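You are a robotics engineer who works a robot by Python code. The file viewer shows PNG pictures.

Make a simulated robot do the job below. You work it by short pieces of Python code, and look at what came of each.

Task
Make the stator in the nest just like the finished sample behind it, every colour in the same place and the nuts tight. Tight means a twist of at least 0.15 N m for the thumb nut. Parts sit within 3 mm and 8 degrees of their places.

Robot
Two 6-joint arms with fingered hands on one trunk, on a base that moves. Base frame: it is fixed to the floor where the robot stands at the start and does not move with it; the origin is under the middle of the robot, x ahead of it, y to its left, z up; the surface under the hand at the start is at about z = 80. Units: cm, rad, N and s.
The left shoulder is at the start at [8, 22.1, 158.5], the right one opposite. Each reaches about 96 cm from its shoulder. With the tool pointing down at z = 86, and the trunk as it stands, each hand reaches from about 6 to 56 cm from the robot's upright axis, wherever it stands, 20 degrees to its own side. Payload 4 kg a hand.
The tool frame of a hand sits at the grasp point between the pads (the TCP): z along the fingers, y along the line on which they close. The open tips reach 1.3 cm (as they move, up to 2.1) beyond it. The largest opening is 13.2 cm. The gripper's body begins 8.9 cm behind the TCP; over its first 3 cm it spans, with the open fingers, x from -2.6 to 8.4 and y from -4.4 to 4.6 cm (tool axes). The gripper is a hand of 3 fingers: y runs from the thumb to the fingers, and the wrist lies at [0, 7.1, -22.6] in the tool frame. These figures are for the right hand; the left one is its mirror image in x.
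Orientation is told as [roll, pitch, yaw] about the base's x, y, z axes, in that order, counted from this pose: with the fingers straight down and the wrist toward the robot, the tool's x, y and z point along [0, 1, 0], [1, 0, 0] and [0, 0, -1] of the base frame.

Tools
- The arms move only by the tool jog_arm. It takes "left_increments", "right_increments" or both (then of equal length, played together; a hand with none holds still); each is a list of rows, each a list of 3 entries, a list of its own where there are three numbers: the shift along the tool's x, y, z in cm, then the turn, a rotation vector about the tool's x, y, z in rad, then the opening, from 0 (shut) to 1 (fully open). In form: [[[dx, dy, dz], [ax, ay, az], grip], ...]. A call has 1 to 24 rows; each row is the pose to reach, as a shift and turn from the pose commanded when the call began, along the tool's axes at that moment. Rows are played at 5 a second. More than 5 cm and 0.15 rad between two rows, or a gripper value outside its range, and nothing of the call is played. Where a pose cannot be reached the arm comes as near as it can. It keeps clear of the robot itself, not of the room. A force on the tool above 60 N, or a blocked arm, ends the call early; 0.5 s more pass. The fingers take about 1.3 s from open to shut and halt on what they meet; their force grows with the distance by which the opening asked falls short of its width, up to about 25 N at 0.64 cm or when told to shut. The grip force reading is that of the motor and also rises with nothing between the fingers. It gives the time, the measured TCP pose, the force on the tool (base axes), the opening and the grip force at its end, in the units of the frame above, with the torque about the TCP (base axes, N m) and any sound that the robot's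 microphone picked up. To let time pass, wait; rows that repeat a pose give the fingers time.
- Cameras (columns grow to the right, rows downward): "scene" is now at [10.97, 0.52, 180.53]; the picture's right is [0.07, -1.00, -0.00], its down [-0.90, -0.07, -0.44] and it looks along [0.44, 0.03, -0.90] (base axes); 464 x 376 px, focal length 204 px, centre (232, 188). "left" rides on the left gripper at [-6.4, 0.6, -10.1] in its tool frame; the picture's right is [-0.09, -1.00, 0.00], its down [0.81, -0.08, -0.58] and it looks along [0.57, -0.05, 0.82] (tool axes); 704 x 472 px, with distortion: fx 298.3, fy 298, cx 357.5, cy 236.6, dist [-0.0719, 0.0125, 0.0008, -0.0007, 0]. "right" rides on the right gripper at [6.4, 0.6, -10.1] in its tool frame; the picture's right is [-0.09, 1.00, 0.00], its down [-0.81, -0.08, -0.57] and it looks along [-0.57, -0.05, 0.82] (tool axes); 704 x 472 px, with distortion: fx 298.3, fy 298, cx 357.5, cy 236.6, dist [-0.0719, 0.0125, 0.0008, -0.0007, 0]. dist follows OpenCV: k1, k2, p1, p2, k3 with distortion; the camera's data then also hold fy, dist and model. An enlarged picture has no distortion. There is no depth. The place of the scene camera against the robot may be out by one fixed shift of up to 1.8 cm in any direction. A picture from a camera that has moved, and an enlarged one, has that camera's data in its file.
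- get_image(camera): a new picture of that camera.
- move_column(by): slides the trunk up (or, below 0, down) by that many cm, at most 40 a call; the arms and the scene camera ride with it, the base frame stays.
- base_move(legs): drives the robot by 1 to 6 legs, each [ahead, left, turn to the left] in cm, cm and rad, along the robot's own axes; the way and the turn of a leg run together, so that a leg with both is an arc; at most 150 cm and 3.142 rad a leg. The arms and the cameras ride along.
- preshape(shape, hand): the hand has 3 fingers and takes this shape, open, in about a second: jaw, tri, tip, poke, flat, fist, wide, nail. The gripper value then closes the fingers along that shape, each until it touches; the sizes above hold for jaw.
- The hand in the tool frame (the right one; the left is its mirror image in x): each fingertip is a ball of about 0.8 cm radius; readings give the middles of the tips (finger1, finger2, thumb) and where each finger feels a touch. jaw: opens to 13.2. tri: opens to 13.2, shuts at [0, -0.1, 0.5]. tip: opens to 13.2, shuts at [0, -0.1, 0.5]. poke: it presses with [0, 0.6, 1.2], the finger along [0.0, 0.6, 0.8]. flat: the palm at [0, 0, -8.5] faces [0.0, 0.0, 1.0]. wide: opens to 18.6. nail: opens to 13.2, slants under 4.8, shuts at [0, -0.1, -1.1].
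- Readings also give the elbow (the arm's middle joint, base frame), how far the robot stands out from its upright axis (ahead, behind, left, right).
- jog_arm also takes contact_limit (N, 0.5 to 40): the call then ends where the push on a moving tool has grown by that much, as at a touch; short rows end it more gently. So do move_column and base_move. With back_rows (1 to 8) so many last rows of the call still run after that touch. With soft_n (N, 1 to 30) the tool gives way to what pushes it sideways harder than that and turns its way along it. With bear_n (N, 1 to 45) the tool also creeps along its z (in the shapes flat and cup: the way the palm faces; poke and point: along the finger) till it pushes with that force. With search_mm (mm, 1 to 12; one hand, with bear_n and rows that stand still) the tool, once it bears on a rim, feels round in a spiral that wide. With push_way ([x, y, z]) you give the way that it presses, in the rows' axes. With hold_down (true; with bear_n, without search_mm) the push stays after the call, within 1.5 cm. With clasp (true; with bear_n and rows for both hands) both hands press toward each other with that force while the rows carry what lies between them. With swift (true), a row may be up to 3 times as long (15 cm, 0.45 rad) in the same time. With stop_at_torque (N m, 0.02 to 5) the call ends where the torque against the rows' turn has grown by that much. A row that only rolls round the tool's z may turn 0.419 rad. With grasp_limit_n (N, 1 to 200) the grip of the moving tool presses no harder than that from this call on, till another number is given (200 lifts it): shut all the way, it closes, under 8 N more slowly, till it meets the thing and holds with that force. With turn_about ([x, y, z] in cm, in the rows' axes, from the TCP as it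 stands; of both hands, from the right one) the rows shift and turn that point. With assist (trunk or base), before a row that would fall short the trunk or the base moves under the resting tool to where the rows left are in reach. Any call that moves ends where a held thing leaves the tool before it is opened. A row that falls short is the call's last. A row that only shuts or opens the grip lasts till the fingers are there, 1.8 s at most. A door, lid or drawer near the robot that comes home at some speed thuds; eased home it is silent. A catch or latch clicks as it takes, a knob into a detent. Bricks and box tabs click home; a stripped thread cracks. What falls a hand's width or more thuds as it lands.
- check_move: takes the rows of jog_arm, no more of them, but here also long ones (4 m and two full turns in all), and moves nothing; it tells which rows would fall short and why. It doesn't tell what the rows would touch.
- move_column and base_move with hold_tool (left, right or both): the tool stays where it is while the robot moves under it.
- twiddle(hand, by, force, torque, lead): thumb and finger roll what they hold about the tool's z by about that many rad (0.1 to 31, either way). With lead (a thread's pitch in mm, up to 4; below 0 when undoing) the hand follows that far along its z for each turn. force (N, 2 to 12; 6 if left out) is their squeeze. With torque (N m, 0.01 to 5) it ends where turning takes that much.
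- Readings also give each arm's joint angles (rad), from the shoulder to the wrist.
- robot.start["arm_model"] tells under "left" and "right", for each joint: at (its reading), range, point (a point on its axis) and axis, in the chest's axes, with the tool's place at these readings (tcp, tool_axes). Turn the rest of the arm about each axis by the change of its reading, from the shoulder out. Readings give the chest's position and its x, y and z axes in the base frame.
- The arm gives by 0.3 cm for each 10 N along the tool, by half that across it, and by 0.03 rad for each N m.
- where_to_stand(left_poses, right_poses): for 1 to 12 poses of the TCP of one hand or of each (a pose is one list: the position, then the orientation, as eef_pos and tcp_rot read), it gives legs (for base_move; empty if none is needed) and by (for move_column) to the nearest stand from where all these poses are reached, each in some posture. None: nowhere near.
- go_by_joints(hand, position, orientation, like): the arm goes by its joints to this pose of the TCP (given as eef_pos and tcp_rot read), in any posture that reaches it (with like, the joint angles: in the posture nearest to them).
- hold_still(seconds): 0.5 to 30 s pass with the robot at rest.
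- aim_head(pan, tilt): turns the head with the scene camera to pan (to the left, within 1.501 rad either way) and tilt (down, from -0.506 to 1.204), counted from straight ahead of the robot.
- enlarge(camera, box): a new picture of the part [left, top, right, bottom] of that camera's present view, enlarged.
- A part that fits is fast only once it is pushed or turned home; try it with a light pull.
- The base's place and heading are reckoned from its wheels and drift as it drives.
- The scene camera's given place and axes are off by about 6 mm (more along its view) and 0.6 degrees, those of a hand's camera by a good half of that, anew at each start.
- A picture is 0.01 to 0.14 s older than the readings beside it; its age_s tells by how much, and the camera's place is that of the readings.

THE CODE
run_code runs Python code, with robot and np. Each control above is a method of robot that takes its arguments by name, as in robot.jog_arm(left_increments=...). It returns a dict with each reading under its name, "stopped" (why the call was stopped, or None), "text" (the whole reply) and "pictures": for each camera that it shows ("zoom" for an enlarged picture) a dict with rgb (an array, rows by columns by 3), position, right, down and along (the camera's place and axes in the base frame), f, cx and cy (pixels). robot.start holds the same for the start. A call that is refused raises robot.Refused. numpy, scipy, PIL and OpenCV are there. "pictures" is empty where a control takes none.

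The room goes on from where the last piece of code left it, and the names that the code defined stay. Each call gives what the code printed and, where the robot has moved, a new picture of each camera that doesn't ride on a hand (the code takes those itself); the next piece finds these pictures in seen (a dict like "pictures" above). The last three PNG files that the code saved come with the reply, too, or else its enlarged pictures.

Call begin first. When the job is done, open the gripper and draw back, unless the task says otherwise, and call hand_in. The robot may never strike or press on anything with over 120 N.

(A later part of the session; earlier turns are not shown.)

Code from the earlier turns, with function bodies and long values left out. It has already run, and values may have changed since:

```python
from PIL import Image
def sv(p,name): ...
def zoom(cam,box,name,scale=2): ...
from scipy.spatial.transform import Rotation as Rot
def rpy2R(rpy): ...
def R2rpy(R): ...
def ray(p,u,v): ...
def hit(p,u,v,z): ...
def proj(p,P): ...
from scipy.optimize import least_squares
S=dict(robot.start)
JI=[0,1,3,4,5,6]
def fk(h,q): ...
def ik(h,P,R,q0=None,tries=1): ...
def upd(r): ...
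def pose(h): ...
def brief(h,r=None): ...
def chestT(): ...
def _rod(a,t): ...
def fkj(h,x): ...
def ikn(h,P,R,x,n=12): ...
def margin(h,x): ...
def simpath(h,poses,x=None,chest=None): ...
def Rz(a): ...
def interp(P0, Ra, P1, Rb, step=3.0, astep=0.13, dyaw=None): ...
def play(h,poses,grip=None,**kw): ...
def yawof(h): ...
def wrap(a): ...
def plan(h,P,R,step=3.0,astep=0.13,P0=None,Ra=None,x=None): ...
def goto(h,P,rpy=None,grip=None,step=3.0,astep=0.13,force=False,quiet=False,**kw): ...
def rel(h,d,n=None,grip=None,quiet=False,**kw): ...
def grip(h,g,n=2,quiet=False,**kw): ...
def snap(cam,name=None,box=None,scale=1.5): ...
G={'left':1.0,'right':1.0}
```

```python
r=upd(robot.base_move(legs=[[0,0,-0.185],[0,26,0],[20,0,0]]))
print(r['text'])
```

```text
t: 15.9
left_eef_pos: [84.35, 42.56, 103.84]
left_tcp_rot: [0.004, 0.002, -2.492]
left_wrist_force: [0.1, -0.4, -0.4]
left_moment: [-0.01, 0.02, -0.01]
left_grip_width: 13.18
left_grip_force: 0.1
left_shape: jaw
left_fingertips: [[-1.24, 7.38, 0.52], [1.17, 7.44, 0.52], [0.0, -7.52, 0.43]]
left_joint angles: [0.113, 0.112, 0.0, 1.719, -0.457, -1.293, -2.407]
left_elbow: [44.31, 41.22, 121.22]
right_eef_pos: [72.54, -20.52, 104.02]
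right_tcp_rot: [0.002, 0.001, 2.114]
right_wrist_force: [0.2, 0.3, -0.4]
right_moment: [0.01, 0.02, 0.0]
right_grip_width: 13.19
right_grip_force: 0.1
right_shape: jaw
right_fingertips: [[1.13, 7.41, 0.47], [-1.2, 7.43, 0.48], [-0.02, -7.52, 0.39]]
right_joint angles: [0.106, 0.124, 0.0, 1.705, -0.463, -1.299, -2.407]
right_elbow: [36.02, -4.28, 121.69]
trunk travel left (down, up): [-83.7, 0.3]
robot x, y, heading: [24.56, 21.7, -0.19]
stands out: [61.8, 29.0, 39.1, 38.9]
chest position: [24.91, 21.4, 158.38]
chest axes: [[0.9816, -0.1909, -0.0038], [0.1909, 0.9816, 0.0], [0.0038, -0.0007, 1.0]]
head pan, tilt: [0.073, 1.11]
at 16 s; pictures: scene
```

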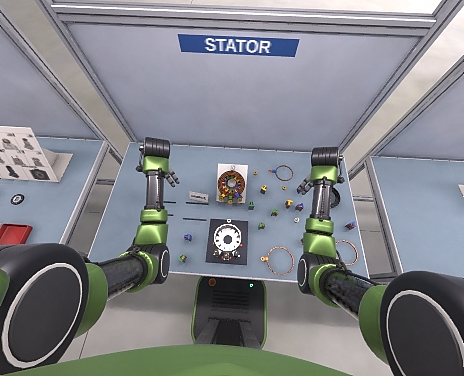

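```python
ims=[]
for sh in ('tri','tip','nail'):
    r=upd(robot.preshape(shape=sh,hand='right')); print(sh,S['right_fingertips'],S['right_grip_width'])
    for g in (0.35,0.2,0.0):
        r=grip('right',g,quiet=True); print('  ',g,S['right_grip_width'],S['right_fingertips'],S['right_grip_force'])
        if g==0.2: ims.append(snap('right')['rgb'])
    if sh=='nail': ims.append(snap('right')['rgb'])
Image.fromarray(np.vstack([np.hstack(ims[:2]),np.hstack(ims[2:])]).astype(np.uint8)).save('z1.png')
print(r['text'])
```

```text
tri [[1.13, 7.41, 0.47], [-1.2, 7.43, 0.48], [-0.02, -7.52, 0.39]] 13.19
   0.35 4.54 [[1.2, 3.15, 0.53], [-1.12, 3.15, 0.5], [0.07, -3.26, 0.41]] 0.1
   0.2 2.64 [[1.17, 2.06, 0.47], [-1.18, 1.98, 0.53], [0.01, -2.25, 0.42]] 0.0
   0.0 0.0 [[1.18, 0.27, 0.34], [-1.13, 0.23, 0.32], [-0.03, -0.14, 0.12]] 24.6
tip [[1.1, 6.91, 0.69], [-1.17, 6.62, 0.74], [0.09, -7.01, 0.58]] 13.07
   0.35 4.55 [[1.24, 3.13, 0.48], [-1.18, 3.16, 0.51], [0.02, -3.19, 0.39]] 0.1
   0.2 2.3 [[1.26, 1.59, 0.31], [-1.22, 1.71, 0.35], [0.06, -1.63, 0.21]] 0.0
   0.0 0.0 [[1.18, 0.07, 0.29], [-1.18, 0.06, 0.34], [-0.07, -0.18, 0.12]] 25.1
nail [[1.21, 6.68, 0.88], [-1.28, 6.58, 0.75], [0.02, -7.12, 0.64]] 13.15
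   0.35 4.61 [[1.17, 3.16, -1.12], [-1.16, 3.07, -1.1], [0.0, -3.17, -1.18]] 0.0
   0.2 2.63 [[1.26, 2.08, -1.13], [-1.19, 2.0, -1.09], [0.01, -2.22, -1.17]] 0.0
   0.0 0.0 [[1.29, 0.17, -1.32], [-1.18, 0.2, -1.29], [-0.02, -0.14, -1.56]] 25.1
t: 34.9
left_eef_pos: [84.32, 42.43, 104.08]
left_tcp_rot: [0.009, 0.001, -2.492]
left_wrist_force: [0.1, 0.0, 0.8]
left_mean force: [0.24, 0.25, -0.17]
left_moment: [-0.02, -0.01, -0.01]
left_grip_width: 13.18
left_grip_force: 0.1
left_shape: jaw
left_fingertips: [[-1.24, 7.38, 0.52], [1.17, 7.44, 0.52], [0.0, -7.52, 0.43]]
left_joint angles: [0.113, 0.112, 0.0, 1.719, -0.457, -1.293, -2.407]
left_elbow: [44.31, 41.22, 121.22]
right_eef_pos: [72.47, -20.36, 104.29]
right_tcp_rot: [0.0, 0.003, 2.114]
right_wrist_force: [0.2, 0.2, 0.7]
right_mean force: [-0.03, 0.02, 0.09]
right_moment: [0.0, 0.0, -0.02]
right_grip_width: 0.0
right_grip_force: 25.1
right_shape: nail
right_fingertips: [[1.29, 0.17, -1.32], [-1.18, 0.2, -1.29], [-0.02, -0.14, -1.56]]
right_joint angles: [0.108, 0.124, 0.0, 1.705, -0.463, -1.299, -2.407]
right_elbow: [36.02, -4.28, 121.69]
right joints allow a turn about the tool's z of: [1.222, -0.524]
trunk travel left (down, up): [-83.7, 0.3]
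robot x, y, heading: [24.55, 21.7, -0.19]
stands out: [61.3, 29.0, 39.1, 38.1]
chest position: [24.62, 21.39, 158.36]
chest axes: [[0.9816, -0.1909, -0.0023], [0.1909, 0.9816, 0.0], [0.0022, -0.0004, 1.0]]
head pan, tilt: [0.073, 1.11]
at 35 s; pictures: scene, z1.png
```

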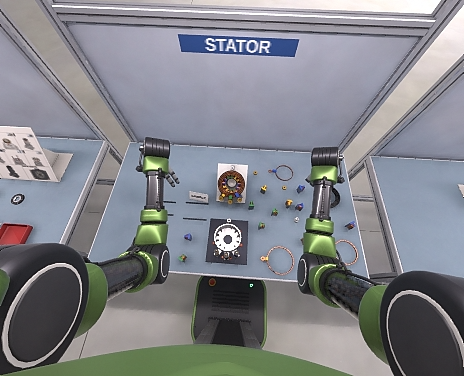

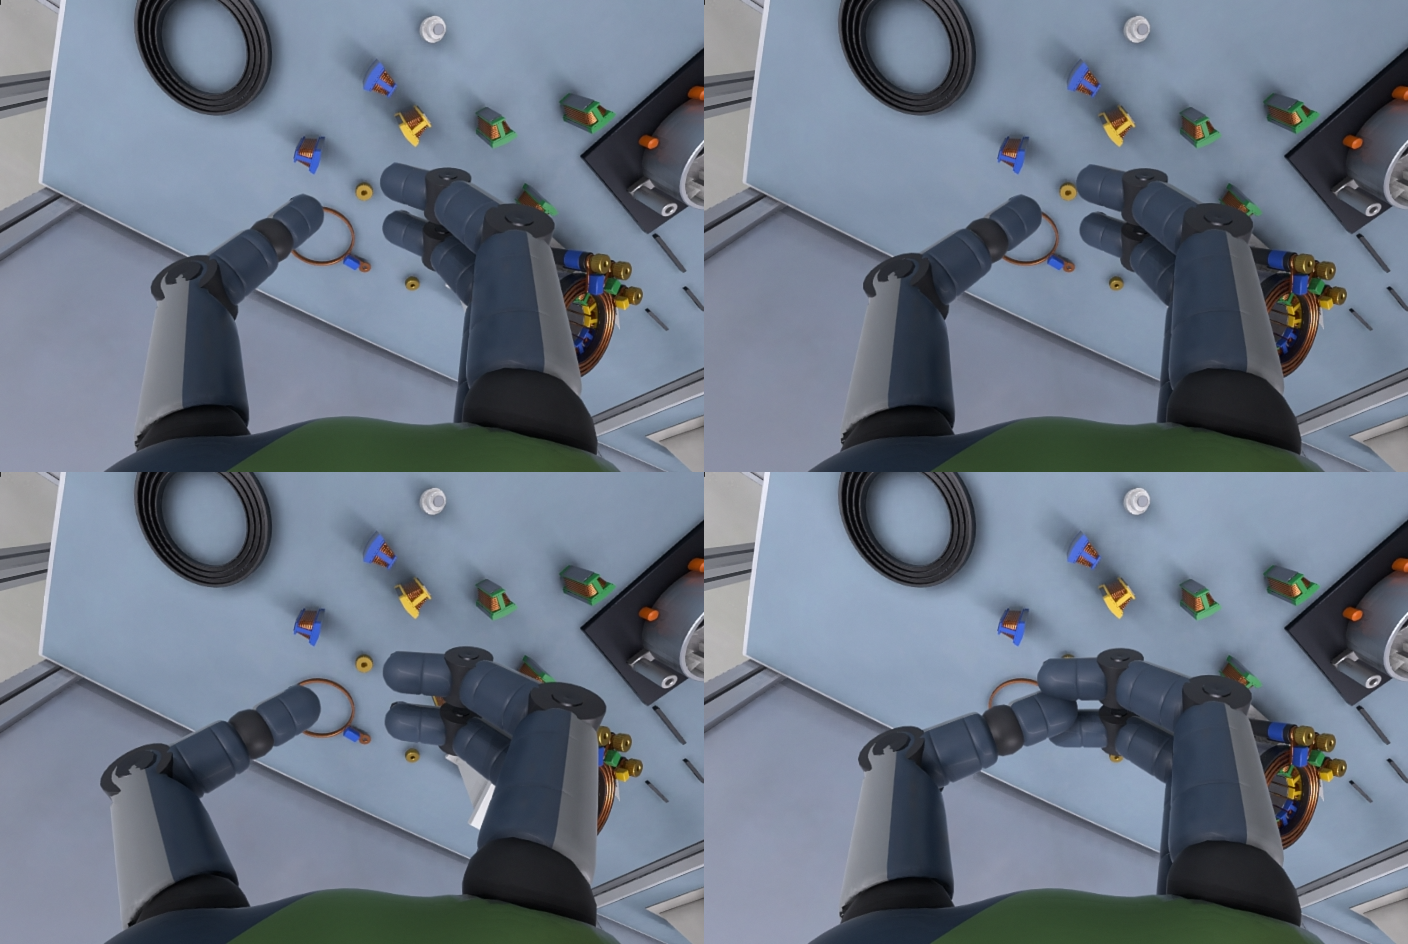

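```python
r=upd(robot.preshape(shape='jaw',hand='right')); G['right']=1.0
def feas(h,P,tilt=None,lo=-200,hi=260):
    c,C=chestT(); out={}
    s=1 if h=='right' else -1
    x0=np.array([0.5,0.0,1.6,-0.4,-1.3,-2.0])
    y0=s*150 +np.degrees(S['robot x, y, heading'][2])
    x0,e=ikn(h,C.T@(np.array(P,float)-c),C.T@rpy2R([0,0,np.radians(y0)]),x0,30)
    y0=int(round(y0/15)*15)
    for d in (15,-15):
        x=x0
        for y in range(y0,y0+d*26,d):
            x,e=ikn(h,C.T@(np.array(P,float)-c),C.T@rpy2R([0,0,np.radians(y)]),x,20)
            m=margin(h,x) if e<0.1 else -9
            if m<-0.4: break
            out[y]=m
    return ' '.join('%d:%.2f'%(k,out[k]) for k in sorted(out))
for z in (86,90,94,98): print(z,feas('right',(57.3,20.5,z)))
for z in (86,90,94,98): print(z,feas('left',(57.3,20.5,z)))
p=snap('scene','z1.png',[170,150,380,290],2.5); psc=p
```

```text
86 -150:-0.39 -135:0.15 -120:0.61 -105:0.96 -90:0.93 -75:0.75 -60:0.59 -45:0.44 -30:0.32 -15:0.22 0:0.14 15:0.09 30:0.06 45:0.06 60:0.09 75:0.14 90:0.22 105:0.33 120:0.45 135:0.60 150:0.77 165:0.86 180:0.90 195:0.58 210:0.11
90 -150:-0.36 -135:0.11 -120:0.54 -105:0.87 -90:0.84 -75:0.66 -60:0.49 -45:0.34 -30:0.21 -15:0.10 0:0.01 15:-0.05 30:-0.08 45:-0.08 60:-0.05 75:0.01 90:0.10 105:0.22 120:0.35 135:0.51 150:0.67 165:0.85 180:0.85 195:0.51 210:0.08 225:-0.39
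94 -150:-0.34 -135:0.09 -120:0.48 -105:0.80 -90:0.74 -75:0.57 -60:0.40 -45:0.24 -30:0.11 -15:-0.01 0:-0.11 15:-0.17 30:-0.21 45:-0.21 60:-0.17 75:-0.10 90:-0.00 105:0.12 120:0.26 135:0.41 150:0.58 165:0.76 180:0.78 195:0.45 210:0.06 225:-0.37
98 -150:-0.32 -135:0.07 -120:0.43 -105:0.72 -90:0.65 -75:0.48 -60:0.31 -45:0.15 -30:0.01 -15:-0.12 0:-0.22 15:-0.29 30:-0.33 45:-0.33 60:-0.29 75:-0.21 90:-0.11 105:0.02 120:0.17 135:0.32 150:0.49 165:0.66 180:0.71 195:0.40 210:0.04 225:-0.35
86 -225:-0.14 -210:0.42 -195:0.84 -180:0.88 -165:0.82 -150:0.64 -135:0.48 -120:0.34 -105:0.22 -90:0.13 -75:0.06 -60:0.01 -45:-0.00 -30:0.01 -15:0.06 0:0.13 15:0.22 30:0.34 45:0.48 60:0.65 75:0.82 90:0.88 105:0.84 120:0.42 135:-0.14
90 -225:-0.14 -210:0.36 -195:0.76 -180:0.84 -165:0.74 -150:0.55 -135:0.39 -120:0.24 -105:0.12 -90:0.01 -75:-0.06 -60:-0.11 -45:-0.13 -30:-0.11 -15:-0.06 0:0.01 15:0.12 30:0.24 45:0.39 60:0.56 75:0.74 90:0.84 105:0.76 120:0.36 135:-0.14
94 -225:-0.14 -210:0.31 -195:0.68 -180:0.70 -165:0.65 -150:0.47 -135:0.30 -120:0.15 -105:0.02 -90:-0.09 -75:-0.18 -60:-0.23 -45:-0.25 -30:-0.23 -15:-0.18 0:-0.09 15:0.02 30:0.15 45:0.30 60:0.47 75:0.65 90:0.70 105:0.68 120:0.31 135:-0.14
98 -225:-0.14 -210:0.28 -195:0.55 -180:0.58 -165:0.56 -150:0.38 -135:0.21 -120:0.05 -105:-0.08 -90:-0.20 -75:-0.29 -60:-0.35 -45:-0.37 -30:-0.35 -15:-0.29 0:-0.20 15:-0.08 30:0.06 45:0.21 60:0.38 75:0.56 90:0.58 105:0.55 120:0.27 135:-0.14
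at 38 s; pictures: scene, z1.png
```

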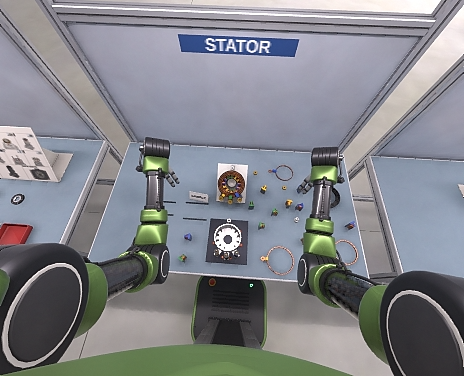

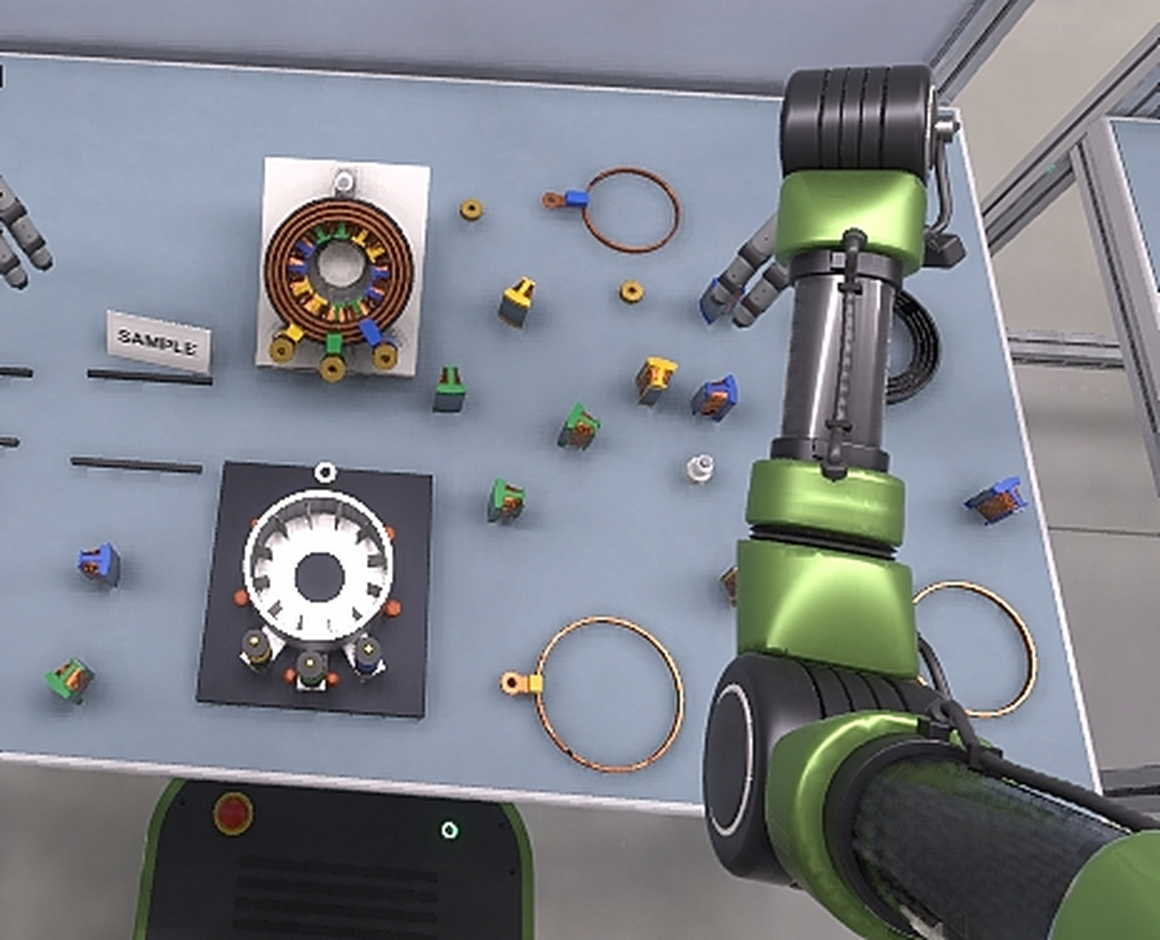

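```python
H2='''
def soft_ik(h,P,R,x,lim=-1.95):
    x2,e=ikn(h,P,R,x)
    if x2[4]>=lim and e<0.1: return x2,e,False
    x=np.array(x2 if e<0.1 else x,float); x[4]=max(x[4],lim) if e>=0.1 else lim
    idx=[0,1,2,3,5]
    for k in range(25):
        p,r,J=fkj(h,x); W=np.array([1,1,1,.05,.05,.15]); ee=np.r_[P-p,20*Rot.from_matrix(R@r.T).as_rotvec()]*W
        Jw=(J*W[:,None])[:,idx]; d=np.linalg.solve(Jw.T@Jw+0.02*np.eye(5),Jw.T@ee); x[idx]+=d*min(1,0.3/np.abs(d).max())
        if np.abs(d).max()<1e-4: break
    return x,np.linalg.norm(P-fkj(h,x)[0])/3,True
def plan(h,P,R,step=3.0,astep=0.12,P0=None,Ra=None,x=None):
    if P0 is None: P0,Ra=pose(h)
    c,C=chestT()
    x0=np.array(S[h+'_joint angles'])[JI] if x is None else x
    d=wrap(R2rpy(R)[2]-R2rpy(Ra)[2]); opts=[]
    for dy in (d,d-np.sign(d)*2*np.pi):
        ps=interp(P0,Ra,P,R,step,astep,dy); x=x0; w=9; j=0; out=[]
        for i,(Pp,Rp) in enumerate(ps):
            if i==len(ps)-1: x2,e=ikn(h,C.T@(Pp-c),C.T@Rp,x); soft=False
            else: x2,e,soft=soft_ik(h,C.T@(Pp-c),C.T@Rp,x,lim=-1.95 if len(ps)>4 else -2.0)
            if soft: Rp=C@fkj(h,x2)[1]
            j=max(j,np.abs(x2-x).max()); x=x2; w=min(w,margin(h,x) if e<0.1 else -9); out.append((Pp,Rp))
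        fin=[]; Pl,Rl=P0,Ra
        for Pp,Rp in out:
            fin+=interp(Pl,Rl,Pp,Rp,4.5,0.14); Pl,Rl=Pp,Rp
        opts.append((w,fin,x,j))
        if w>0.0: return opts[-1]
    return max(opts,key=lambda o:o[0])
'''
open('helpers.py','a').write(H2); exec(H2)
D=np.radians
NC=np.array([57.3,20.5,84.])
goto('right',(58,-5,102),D(150))
views=[]
def view(h,P,rpy,tgt,half=110):
    goto(h,P,rpy)
    upd(robot.hold_still(seconds=0.5))
    p=snap(h); u,v=proj(p,tgt)[0]
    u=np.clip(u,half*1.49,704-half*1.49); v=np.clip(v,half,472-half)
    z=snap(h,None,[u-half*1.49,v-half,u+half*1.49,v+half]); z['full']=p
    return z
for P,rpy in [((57.3,20.5,96),(0,0,D(150))),((57.3,20.5,96),(0,0,D(105))),((57.3,20.5,96),(0,0,D(195)))]:
    views.append(view('right',P,rpy,NC,130))
for i,z in enumerate(views): Image.fromarray(z['rgb']).resize((1408,948),Image.LANCZOS).save('v%d.png'%i)
```

```text
r t=40 pos [ 57.92  -4.97 101.9 ] rpy [0.    0.003 2.617] F [-0.7 -0.7  0.5] M [0.01 0.   0.02] w 13.20 gf 0.0 q [-0.21 -0.39  0.    2.13 -0.38 -1.14 -2.55]
r t=43 pos [57.42 20.66 95.96] rpy [ 0.002 -0.005  2.617] F [-0.4  0.2  0.2] M [-0.02  0.    0.01] w 13.20 gf 0.1 q [-1.03 -0.09  0.    1.71 -0.68 -1.47 -1.76]
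r t=46 pos [57.42 20.28 96.1 ] rpy [-0.005  0.     1.834] F [-1.2  0.5 -0.1] M [ 0.   -0.03  0.01] w 13.20 gf 0.0 q [-1.    0.04  0.    1.57 -0.63 -1.94 -1.15]
r t=49 pos [57.25 20.56 95.89] rpy [-0.004  0.001 -2.882] F [ 0.7  0.2 -0.3] M [ 0.01  0.02 -0.02] w 13.20 gf 0.1 q [-0.93 -0.21  0.    1.82 -0.36 -1.   -2.56]
at 50 s; pictures: scene, v0.png, v1.png, v2.png
```

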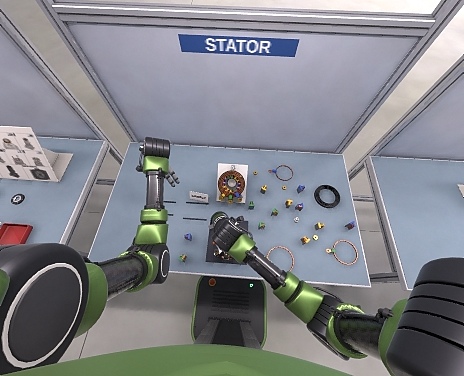

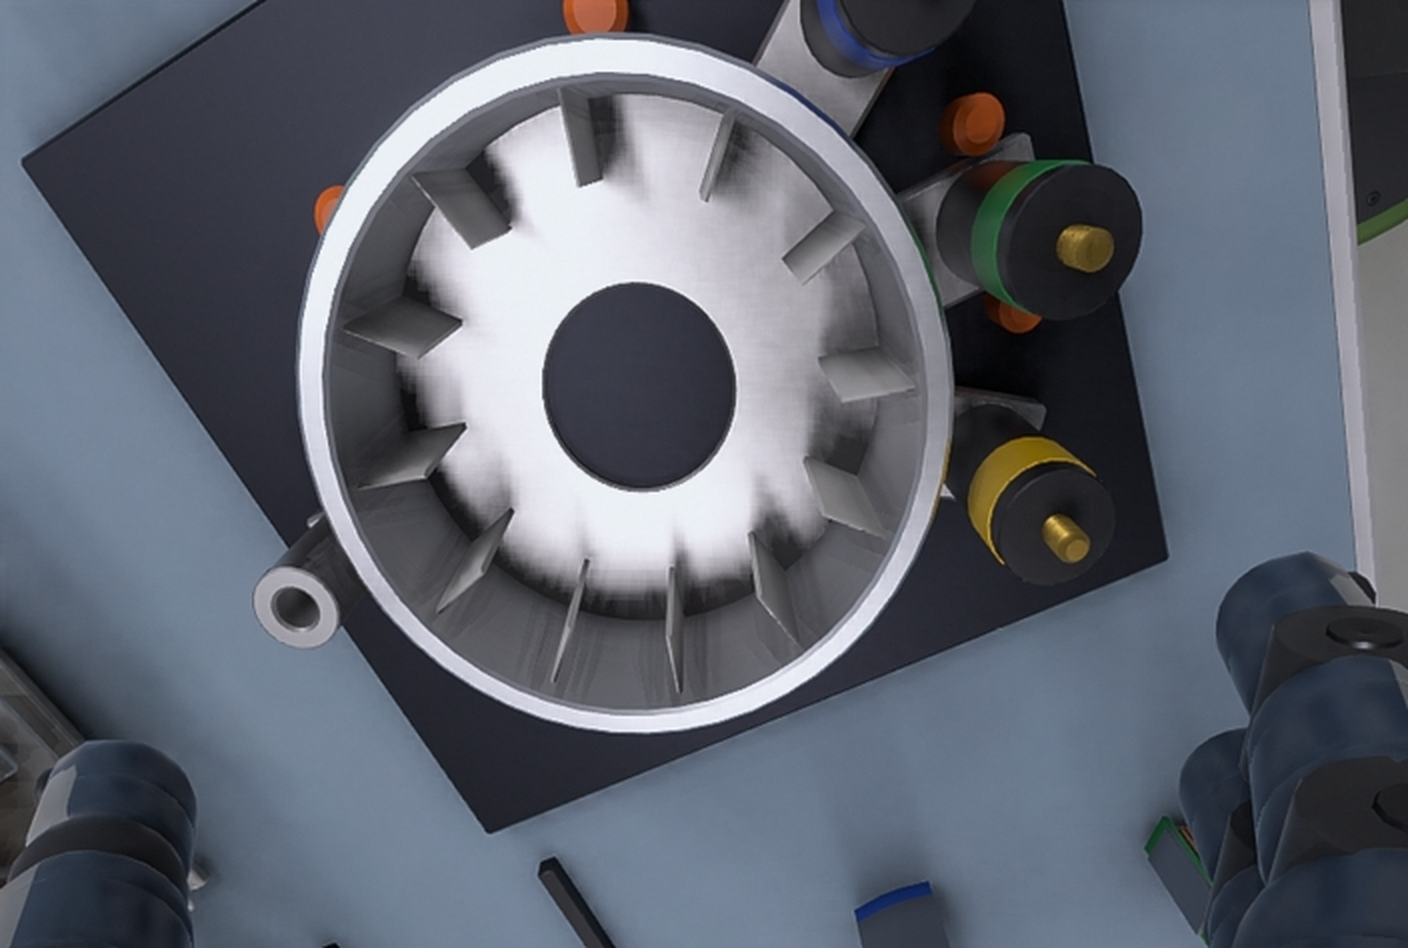

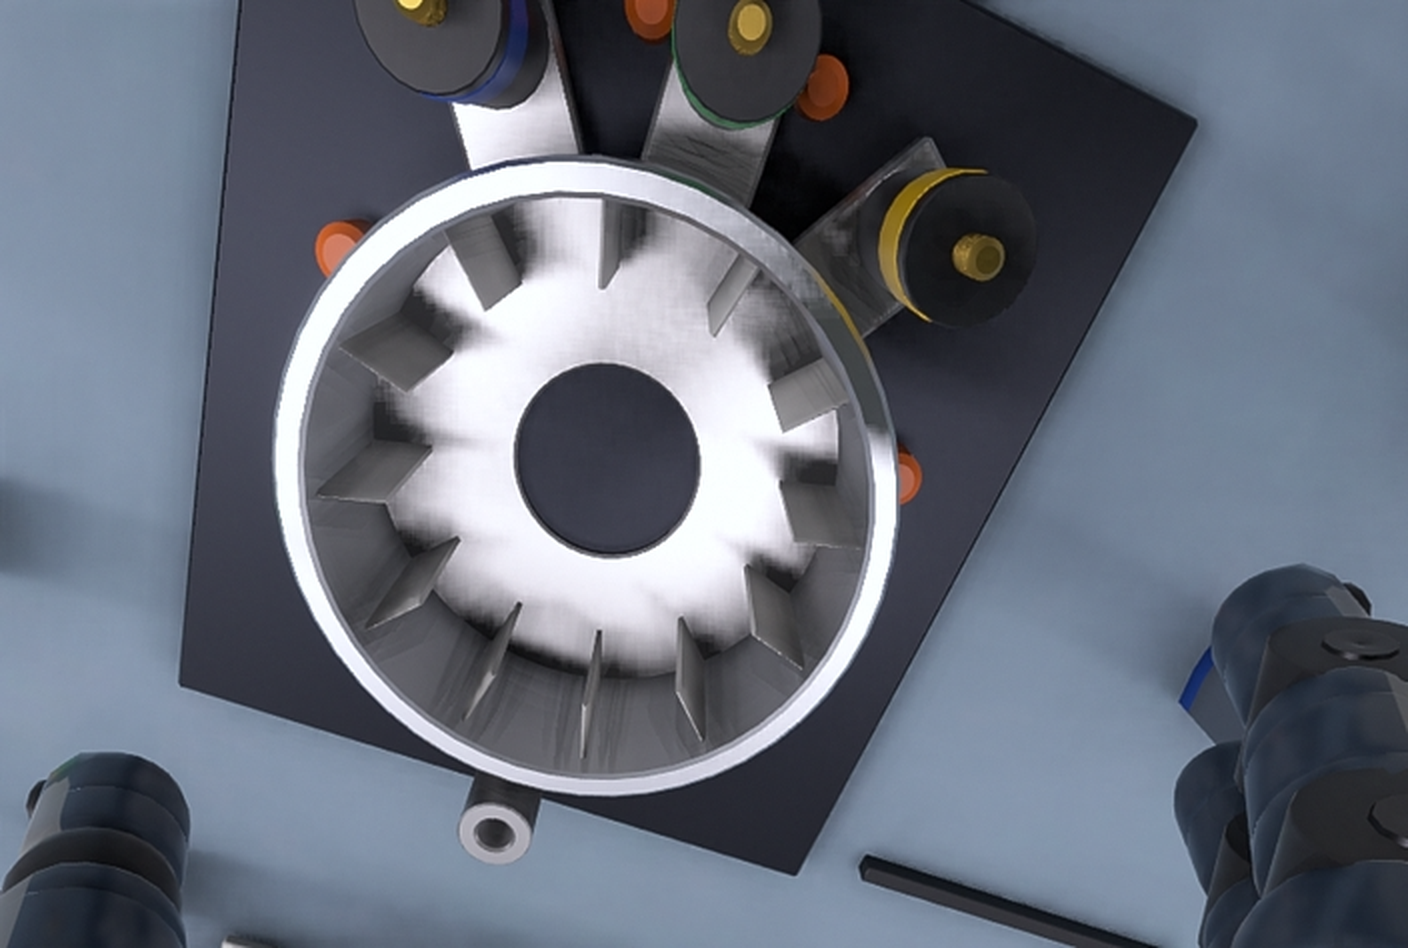

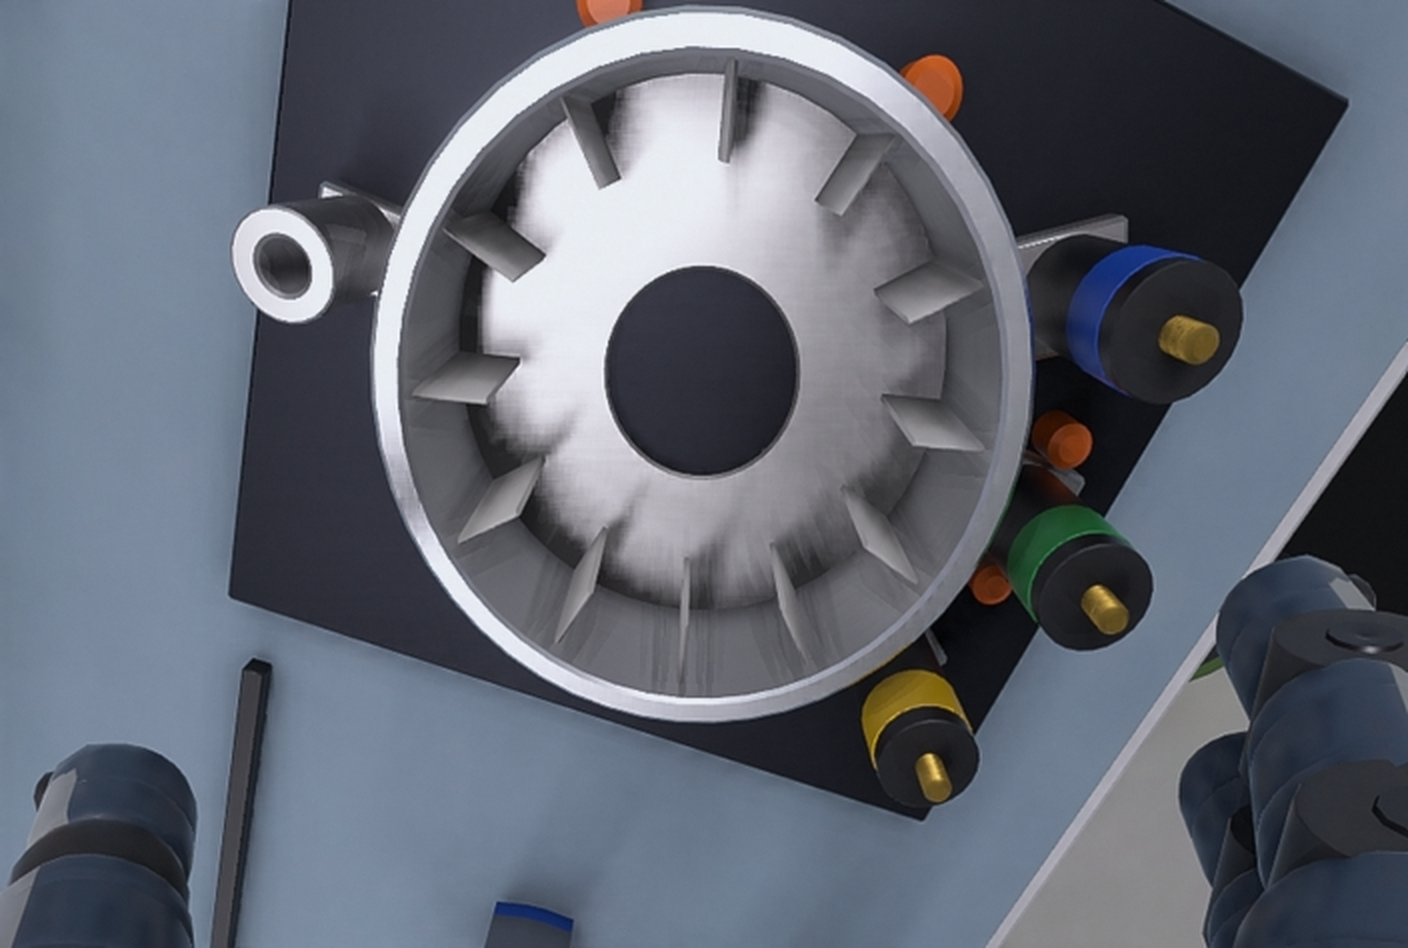

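```python
for P,rpy in [((53,17,96),(0.3,-0.35,D(150))),((57.3,20.5,97),(0,0,D(-50))),((57.3,20.5,97),(0,0,D(-110)))]:
    views.append(view('right',P,rpy,NC,135))
for i,z in enumerate(views[3:]): Image.fromarray(z['rgb']).resize((1408,948),Image.LANCZOS).save('v%d.png'%(i+3))
```

```text
r t=52 pos [52.96 16.93 96.09] rpy [ 0.303 -0.347  2.625] F [-0.2  0.3 -0.3] M [ 0.01 -0.01  0.  ] w 13.20 gf 0.1 q [-0.89 -0.02  0.    1.64 -0.43 -1.71 -2.12]
r t=60 pos [57.4  20.6  97.09] rpy [-0.007  0.    -0.873] F [ 0.4 -0.2  0.9] M [0.01 0.02 0.05] w 13.20 gf 0.0 q [-0.65 -0.01  0.    1.66  0.69 -1.78  1.44]
r t=63 pos [57.13 20.5  96.85] rpy [ 0.     0.001 -1.919] F [0.7 0.1 0.1] M [-0.01 -0.02  0.01] w 13.20 gf 0.0 q [-0.72 -0.2   0.    1.83  0.48 -1.11  2.35]
at 63 s; pictures: scene, v3.png, v4.png, v5.png
```

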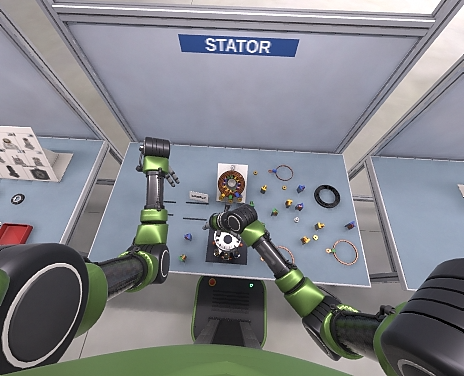

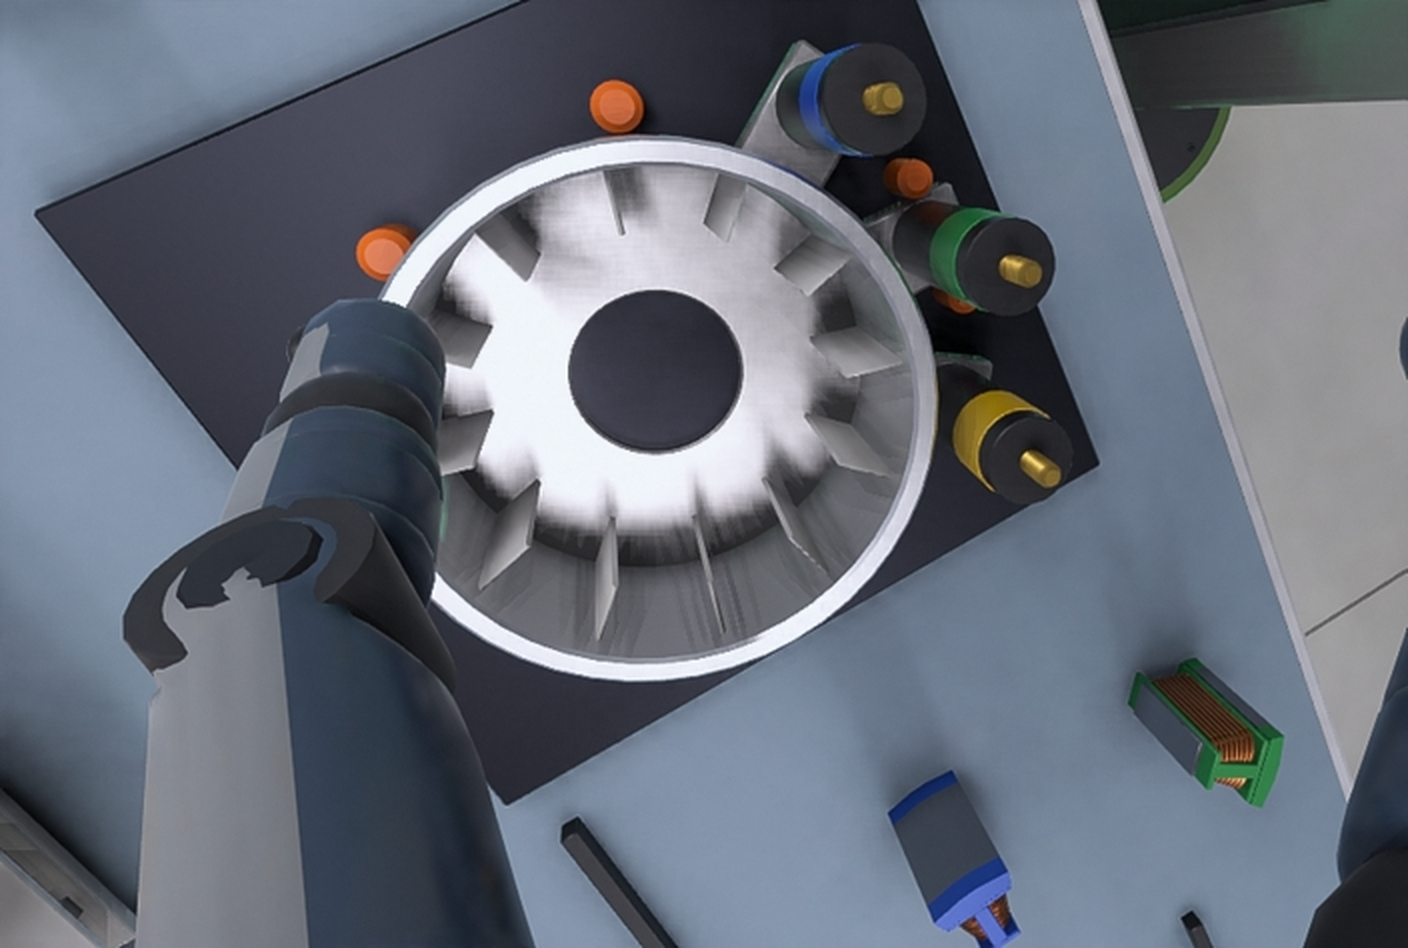

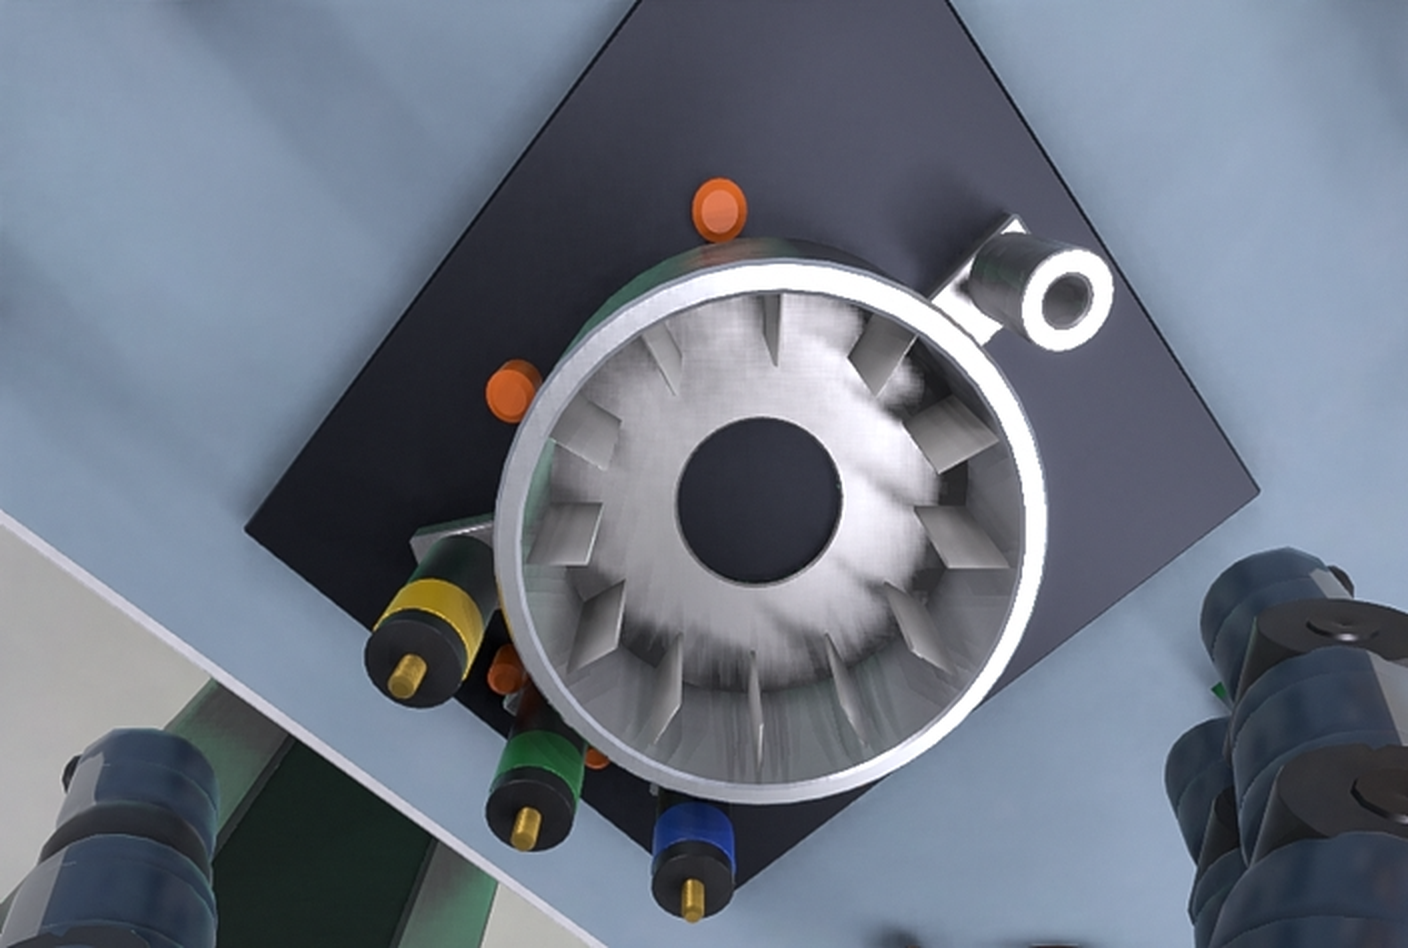

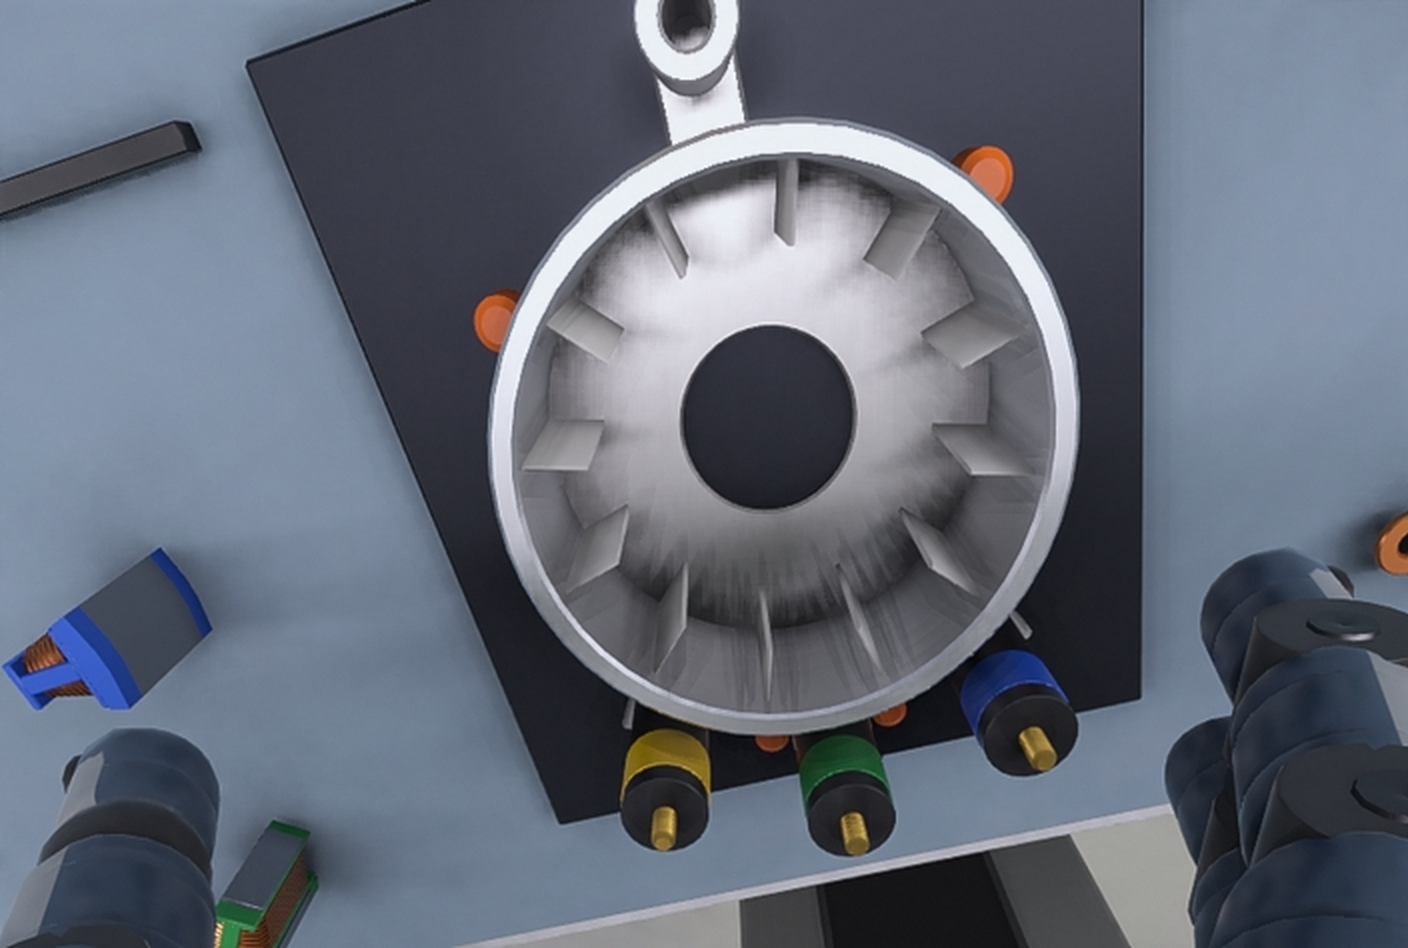

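```python
obs=[dict(FR=(22,160),FL=(489,832),NL=(1168,556),sock=(296,606),sG=(1094,249),sY=(1074,547)),
dict(FR=(180,685),FL=(796,875),NL=(1197,123),sock=(495,831),sY=(986,257),sG=(751,20)),
dict(FL=(230,596),NL=(922,820),NR=(1348,101),sock=(282,263),sB=(1202,343),sG=(1114,620),sY=(939,790)),
dict(FR=(35,213),FL=(505,804),NL=(1099,463),sB=(889,98),sG=(1031,272),sY=(1050,476)),
dict(NL=(245,529),FR=(1260,491),sock=(1067,300),sY=(401,688),sG=(524,841),sB=(693,915)),
dict(FL=(247,63),NL=(560,824),NR=(1141,697),sY=(663,843),sG=(856,846),sB=(1044,760))]
for z in views:
    P,R=z['hand']; f=z['full']
    print(z['f'],z['cx'],z['cy'],R.T@(z['position']-P),R.T@z['along'],R.T@f['along'],R.T@z['right'])
H3='''
CAL={'left':np.zeros(6),'right':np.zeros(6),'scene':np.zeros(6)}
def corr(p,cal=None,dv=None):
    cal=CAL[p['cam']] if cal is None else cal
    M=np.array([p['right'],p['down'],p['along']],float).T
    U,_,V=np.linalg.svd(M); M=U@V
    pos=np.array(p['position'],float)+M@cal[:3]; M=M@Rot.from_rotvec(cal[3:6]).as_matrix()
    if dv is not None:
        c=p['hand'][0]; Rv=Rot.from_rotvec(dv[3:]).as_matrix(); pos=c+dv[:3]+Rv@(pos-c); M=Rv@M
    q=dict(p); q.update(position=pos,right=M[:,0],down=M[:,1],along=M[:,2]); return q
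def tri(rays):
    A=np.zeros((3,3)); b=np.zeros(3)
    for o,d in rays: M=np.eye(3)-np.outer(d,d); A+=M; b+=M@o
    return np.linalg.solve(A,b)
'''
open('helpers.py','a').write(H3); exec(H3)
names=sorted({k for o in obs for k in o})
X0=np.array([tri([ray(views[i],o[k][0]/2,o[k][1]/2) for i,o in enumerate(obs) if k in o]) for k in names])
def res(x,full=False):
    cal=x[:6]; X=x[6:6+3*len(names)].reshape(-1,3); dv=x[6+3*len(names):].reshape(-1,6); r=[]
    for i,o in enumerate(obs):
        q=corr(views[i],cal,dv[i])
        for k,uv in o.items(): r+=list((proj(q,X[names.index(k)])[0]-np.array(uv)/2)/0.8)
    if full: return np.array(r)*0.8
    return np.r_[r,cal[:3]/0.35,cal[3:]/0.006,(dv/[.04,.04,.04,.002,.002,.002]).ravel()]
x0=np.r_[np.zeros(6),X0.ravel(),np.zeros(6*len(obs))]
print('before',np.std(res(x0,True)))
s=least_squares(res,x0); print('after',np.std(res(s.x,True)),s.x[:6])
sd=np.sqrt(np.diag(np.linalg.inv(s.jac.T@s.jac))); print(sd[:9])
LM=dict(zip(names,s.x[6:6+3*len(names)].reshape(-1,3))); print(LM); print(s.x[6+3*len(names):].reshape(-1,6))
```

```text
503.7 350.1 424.7 [  6.476   0.486 -10.165] [-0.573 -0.053  0.818] [-0.573 -0.053  0.818] [-0.094  0.996 -0.001]
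504.6 347.2 430.6 [  6.268   0.61  -10.219] [-0.573 -0.052  0.818] [-0.573 -0.052  0.818] [-0.093  0.996 -0.002]
503.5 350.1 426.4 [  6.358   0.512 -10.225] [-0.572 -0.052  0.819] [-0.572 -0.052  0.819] [-0.09   0.996  0.   ]
489.1 467.3 202.5 [  6.389   0.551 -10.283] [-0.571 -0.053  0.819] [-0.571 -0.053  0.819] [-0.093  0.996 -0.001]
484.7 352.0 416.5 [  6.375   0.655 -10.145] [-0.571 -0.053  0.819] [-0.571 -0.053  0.819] [-0.093  0.996 -0.   ]
484.7 352.0 416.5 [  6.703   0.623 -10.201] [-0.571 -0.054  0.819] [-0.571 -0.054  0.819] [-0.094  0.996  0.001]
before 3.2048088854025663
after 0.30903327059923347 [ 0.185  0.366 -0.62   0.005  0.001 -0.001]
[0.046 0.136 0.117 0.003 0.003 0.004 0.256 0.117 0.586]
{'FL': array([68.918, 25.798, 80.96 ]), 'FR': array([65.435,  7.28 , 80.915]), 'NL': array([48.647, 29.661, 80.932]), 'NR': array([45.137, 11.121, 80.892]), 'sB': array([49.868, 15.296, 88.987]), 'sG': array([49.373, 19.932, 88.932]), 'sY': array([51.508, 24.046, 89.016]), 'sock': array([65.086, 16.944, 86.513])}
[[ 0.05   0.028  0.02   0.001 -0.002  0.   ]
 [-0.058 -0.018 -0.012 -0.001  0.002 -0.   ]
 [-0.006 -0.045 -0.003 -0.001 -0.    -0.001]
 [ 0.013  0.017 -0.017  0.     0.     0.001]
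 [ 0.046 -0.015 -0.015 -0.001 -0.002  0.001]
 [-0.045  0.032  0.027  0.001  0.001 -0.   ]]
at 63 s; pictures: none, as the robot has not moved
```

```python
CAL['right']=s.x[:6].copy(); DV=s.x[6+3*len(names):].reshape(-1,6)
goto('right',(57.3,18.5,97),(0,0,D(-100)))
for i in range(8):
    r=upd(robot.hold_still(seconds=0.5)); print(S['t'],S['right_eef_pos'],S['right_tcp_rot'],S['chest position'],S['robot x, y, heading'])
    r=robot.get_image(camera='right'); print('    ',r['pictures']['right']['position'],[ (k,r[k]) for k in r if k in('t','right_eef_pos')])
print(r.keys())
```

```text
r t=64 pos [57.31 18.44 96.97] rpy [ 0.004  0.003 -1.752] F [ 0.3 -0.2 -0.2] M [0.   0.01 0.01] w 13.20 gf 0.1 q [-0.63 -0.19  0.    1.84  0.59 -1.24  2.11]
64.7 [57.29, 18.44, 96.94] [0.002, 0.003, -1.746] [24.61, 21.47, 158.42] [24.55, 21.7, -0.19]
     [ 63.78  16.77 107.21] []
65.2 [57.29, 18.44, 96.95] [0.004, 0.003, -1.746] [24.61, 21.48, 158.42] [24.55, 21.7, -0.19]
     [ 63.78  16.77 107.21] []
65.7 [57.29, 18.44, 96.95] [0.004, 0.003, -1.746] [24.61, 21.48, 158.42] [24.55, 21.7, -0.19]
     [ 63.78  16.77 107.21] []
66.2 [57.29, 18.44, 96.95] [0.002, 0.003, -1.746] [24.61, 21.48, 158.42] [24.55, 21.7, -0.19]
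     [ 63.78  16.77 107.21] []
66.8 [57.29, 18.44, 96.95] [0.004, 0.003, -1.746] [24.61, 21.48, 158.42] [24.55, 21.7, -0.19]
     [ 63.78  16.77 107.21] []
67.3 [57.29, 18.44, 96.95] [0.004, 0.003, -1.746] [24.61, 21.48, 158.42] [24.55, 21.7, -0.19]
     [ 63.78  16.77 107.21] []
67.8 [57.29, 18.44, 96.95] [0.004, 0.003, -1.746] [24.61, 21.48, 158.42] [24.55, 21.7, -0.19]
     [ 63.78  16.77 107.21] []
68.3 [57.29, 18.44, 96.95] [0.004, 0.003, -1.746] [24.61, 21.48, 158.42] [24.55, 21.7, -0.19]
     [ 63.78  16.77 107.21] []
dict_keys(['stopped', 'text', 'taken', 'pictures'])
at 68 s; pictures: scene
```

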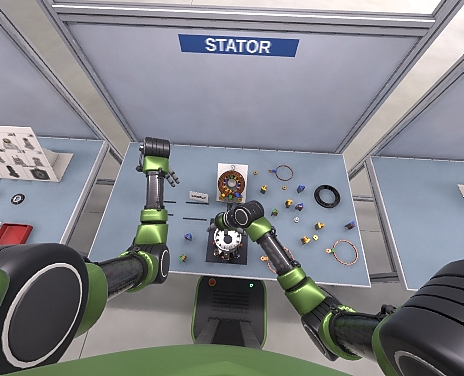

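```python
rows=[]
for d in [(0,0,0)]+[(0.5,0,0)]*4+[(0,0.5,0)]*4+[(0,0,-0.5)]*3:
    rel('right',d,quiet=True); a=np.array(S['right_eef_pos']); upd(robot.hold_still(seconds=0.5)); p=snap('right'); P,R=pose('right')
    print(a,P,np.round(S['right_tcp_rot'],3),p['position'],R.T@(p['position']-P),p['along'],S['chest position'])
```

```text
[57.29 18.44 96.95] [57.29 18.44 96.95] [ 0.004  0.003 -1.746] [ 63.78  16.77 107.21] [  6.723   0.482 -10.235] [-0.553  0.154 -0.819] [24.61, 21.48, 158.42]
[58.01 18.37 96.96] [58.02 18.37 96.97] [ 0.004  0.003 -1.746] [ 64.29  16.63 107.2 ] [  6.518   0.59  -10.206] [-0.551  0.155 -0.82 ] [24.61, 21.48, 158.42]
[58.25 18.34 97.01] [58.25 18.33 97.02] [ 0.004  0.003 -1.746] [ 64.64  16.69 107.22] [  6.619   0.47  -10.175] [-0.552  0.155 -0.819] [24.61, 21.48, 158.42]
[58.95 18.49 97.03] [58.93 18.44 97.07] [ 0.004  0.003 -1.746] [ 65.23  16.52 107.23] [  6.579   0.762 -10.136] [-0.551  0.153 -0.821] [24.63, 21.48, 158.42]
[59.37 18.39 96.92] [59.38 18.39 96.94] [ 0.002  0.003 -1.746] [ 65.76  16.62 107.24] [  6.611   0.6   -10.289] [-0.552  0.157 -0.819] [24.62, 21.48, 158.42]
[59.29 18.97 97.01] [59.29 18.99 97.  ] [ 0.004  0.003 -1.746] [ 65.68  17.23 107.18] [  6.64    0.589 -10.155] [-0.552  0.154 -0.82 ] [24.62, 21.48, 158.42]
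[59.37 19.45 96.97] [59.36 19.45 96.96] [ 0.004  0.003 -1.746] [ 65.79  17.58 107.22] [  6.699   0.69  -10.235] [-0.552  0.154 -0.82 ] [24.62, 21.48, 158.42]
[59.32 19.89 97.18] [59.32 19.9  97.18] [ 0.004  0.003 -1.746] [ 65.79  18.22 107.32] [  6.704   0.496 -10.115] [-0.551  0.154 -0.82 ] [24.63, 21.49, 158.42]
[59.44 20.33 96.97] [59.39 20.39 97.03] [ 0.003  0.003 -1.748] [ 65.76  18.77 107.24] [  6.586   0.441 -10.192] [-0.551  0.154 -0.82 ] [24.62, 21.48, 158.42]
[59.36 20.38 96.67] [59.35 20.36 96.67] [ 0.003  0.003 -1.748] [ 65.79  18.64 106.72] [  6.672   0.528 -10.032] [-0.552  0.155 -0.819] [24.63, 21.49, 158.42]
[59.34 20.36 96.  ] [59.34 20.36 95.99] [ 0.003  0.003 -1.748] [ 65.78  18.74 106.3 ] [  6.656   0.428 -10.291] [-0.552  0.155 -0.819] [24.63, 21.49, 158.42]
[59.4  20.48 95.5 ] [59.31 20.4  95.52] [ 0.001  0.003 -1.748] [ 65.8   18.68 105.66] [  6.702   0.519 -10.135] [-0.551  0.156 -0.82 ] [24.63, 21.49, 158.42]
at 82 s; pictures: scene
```

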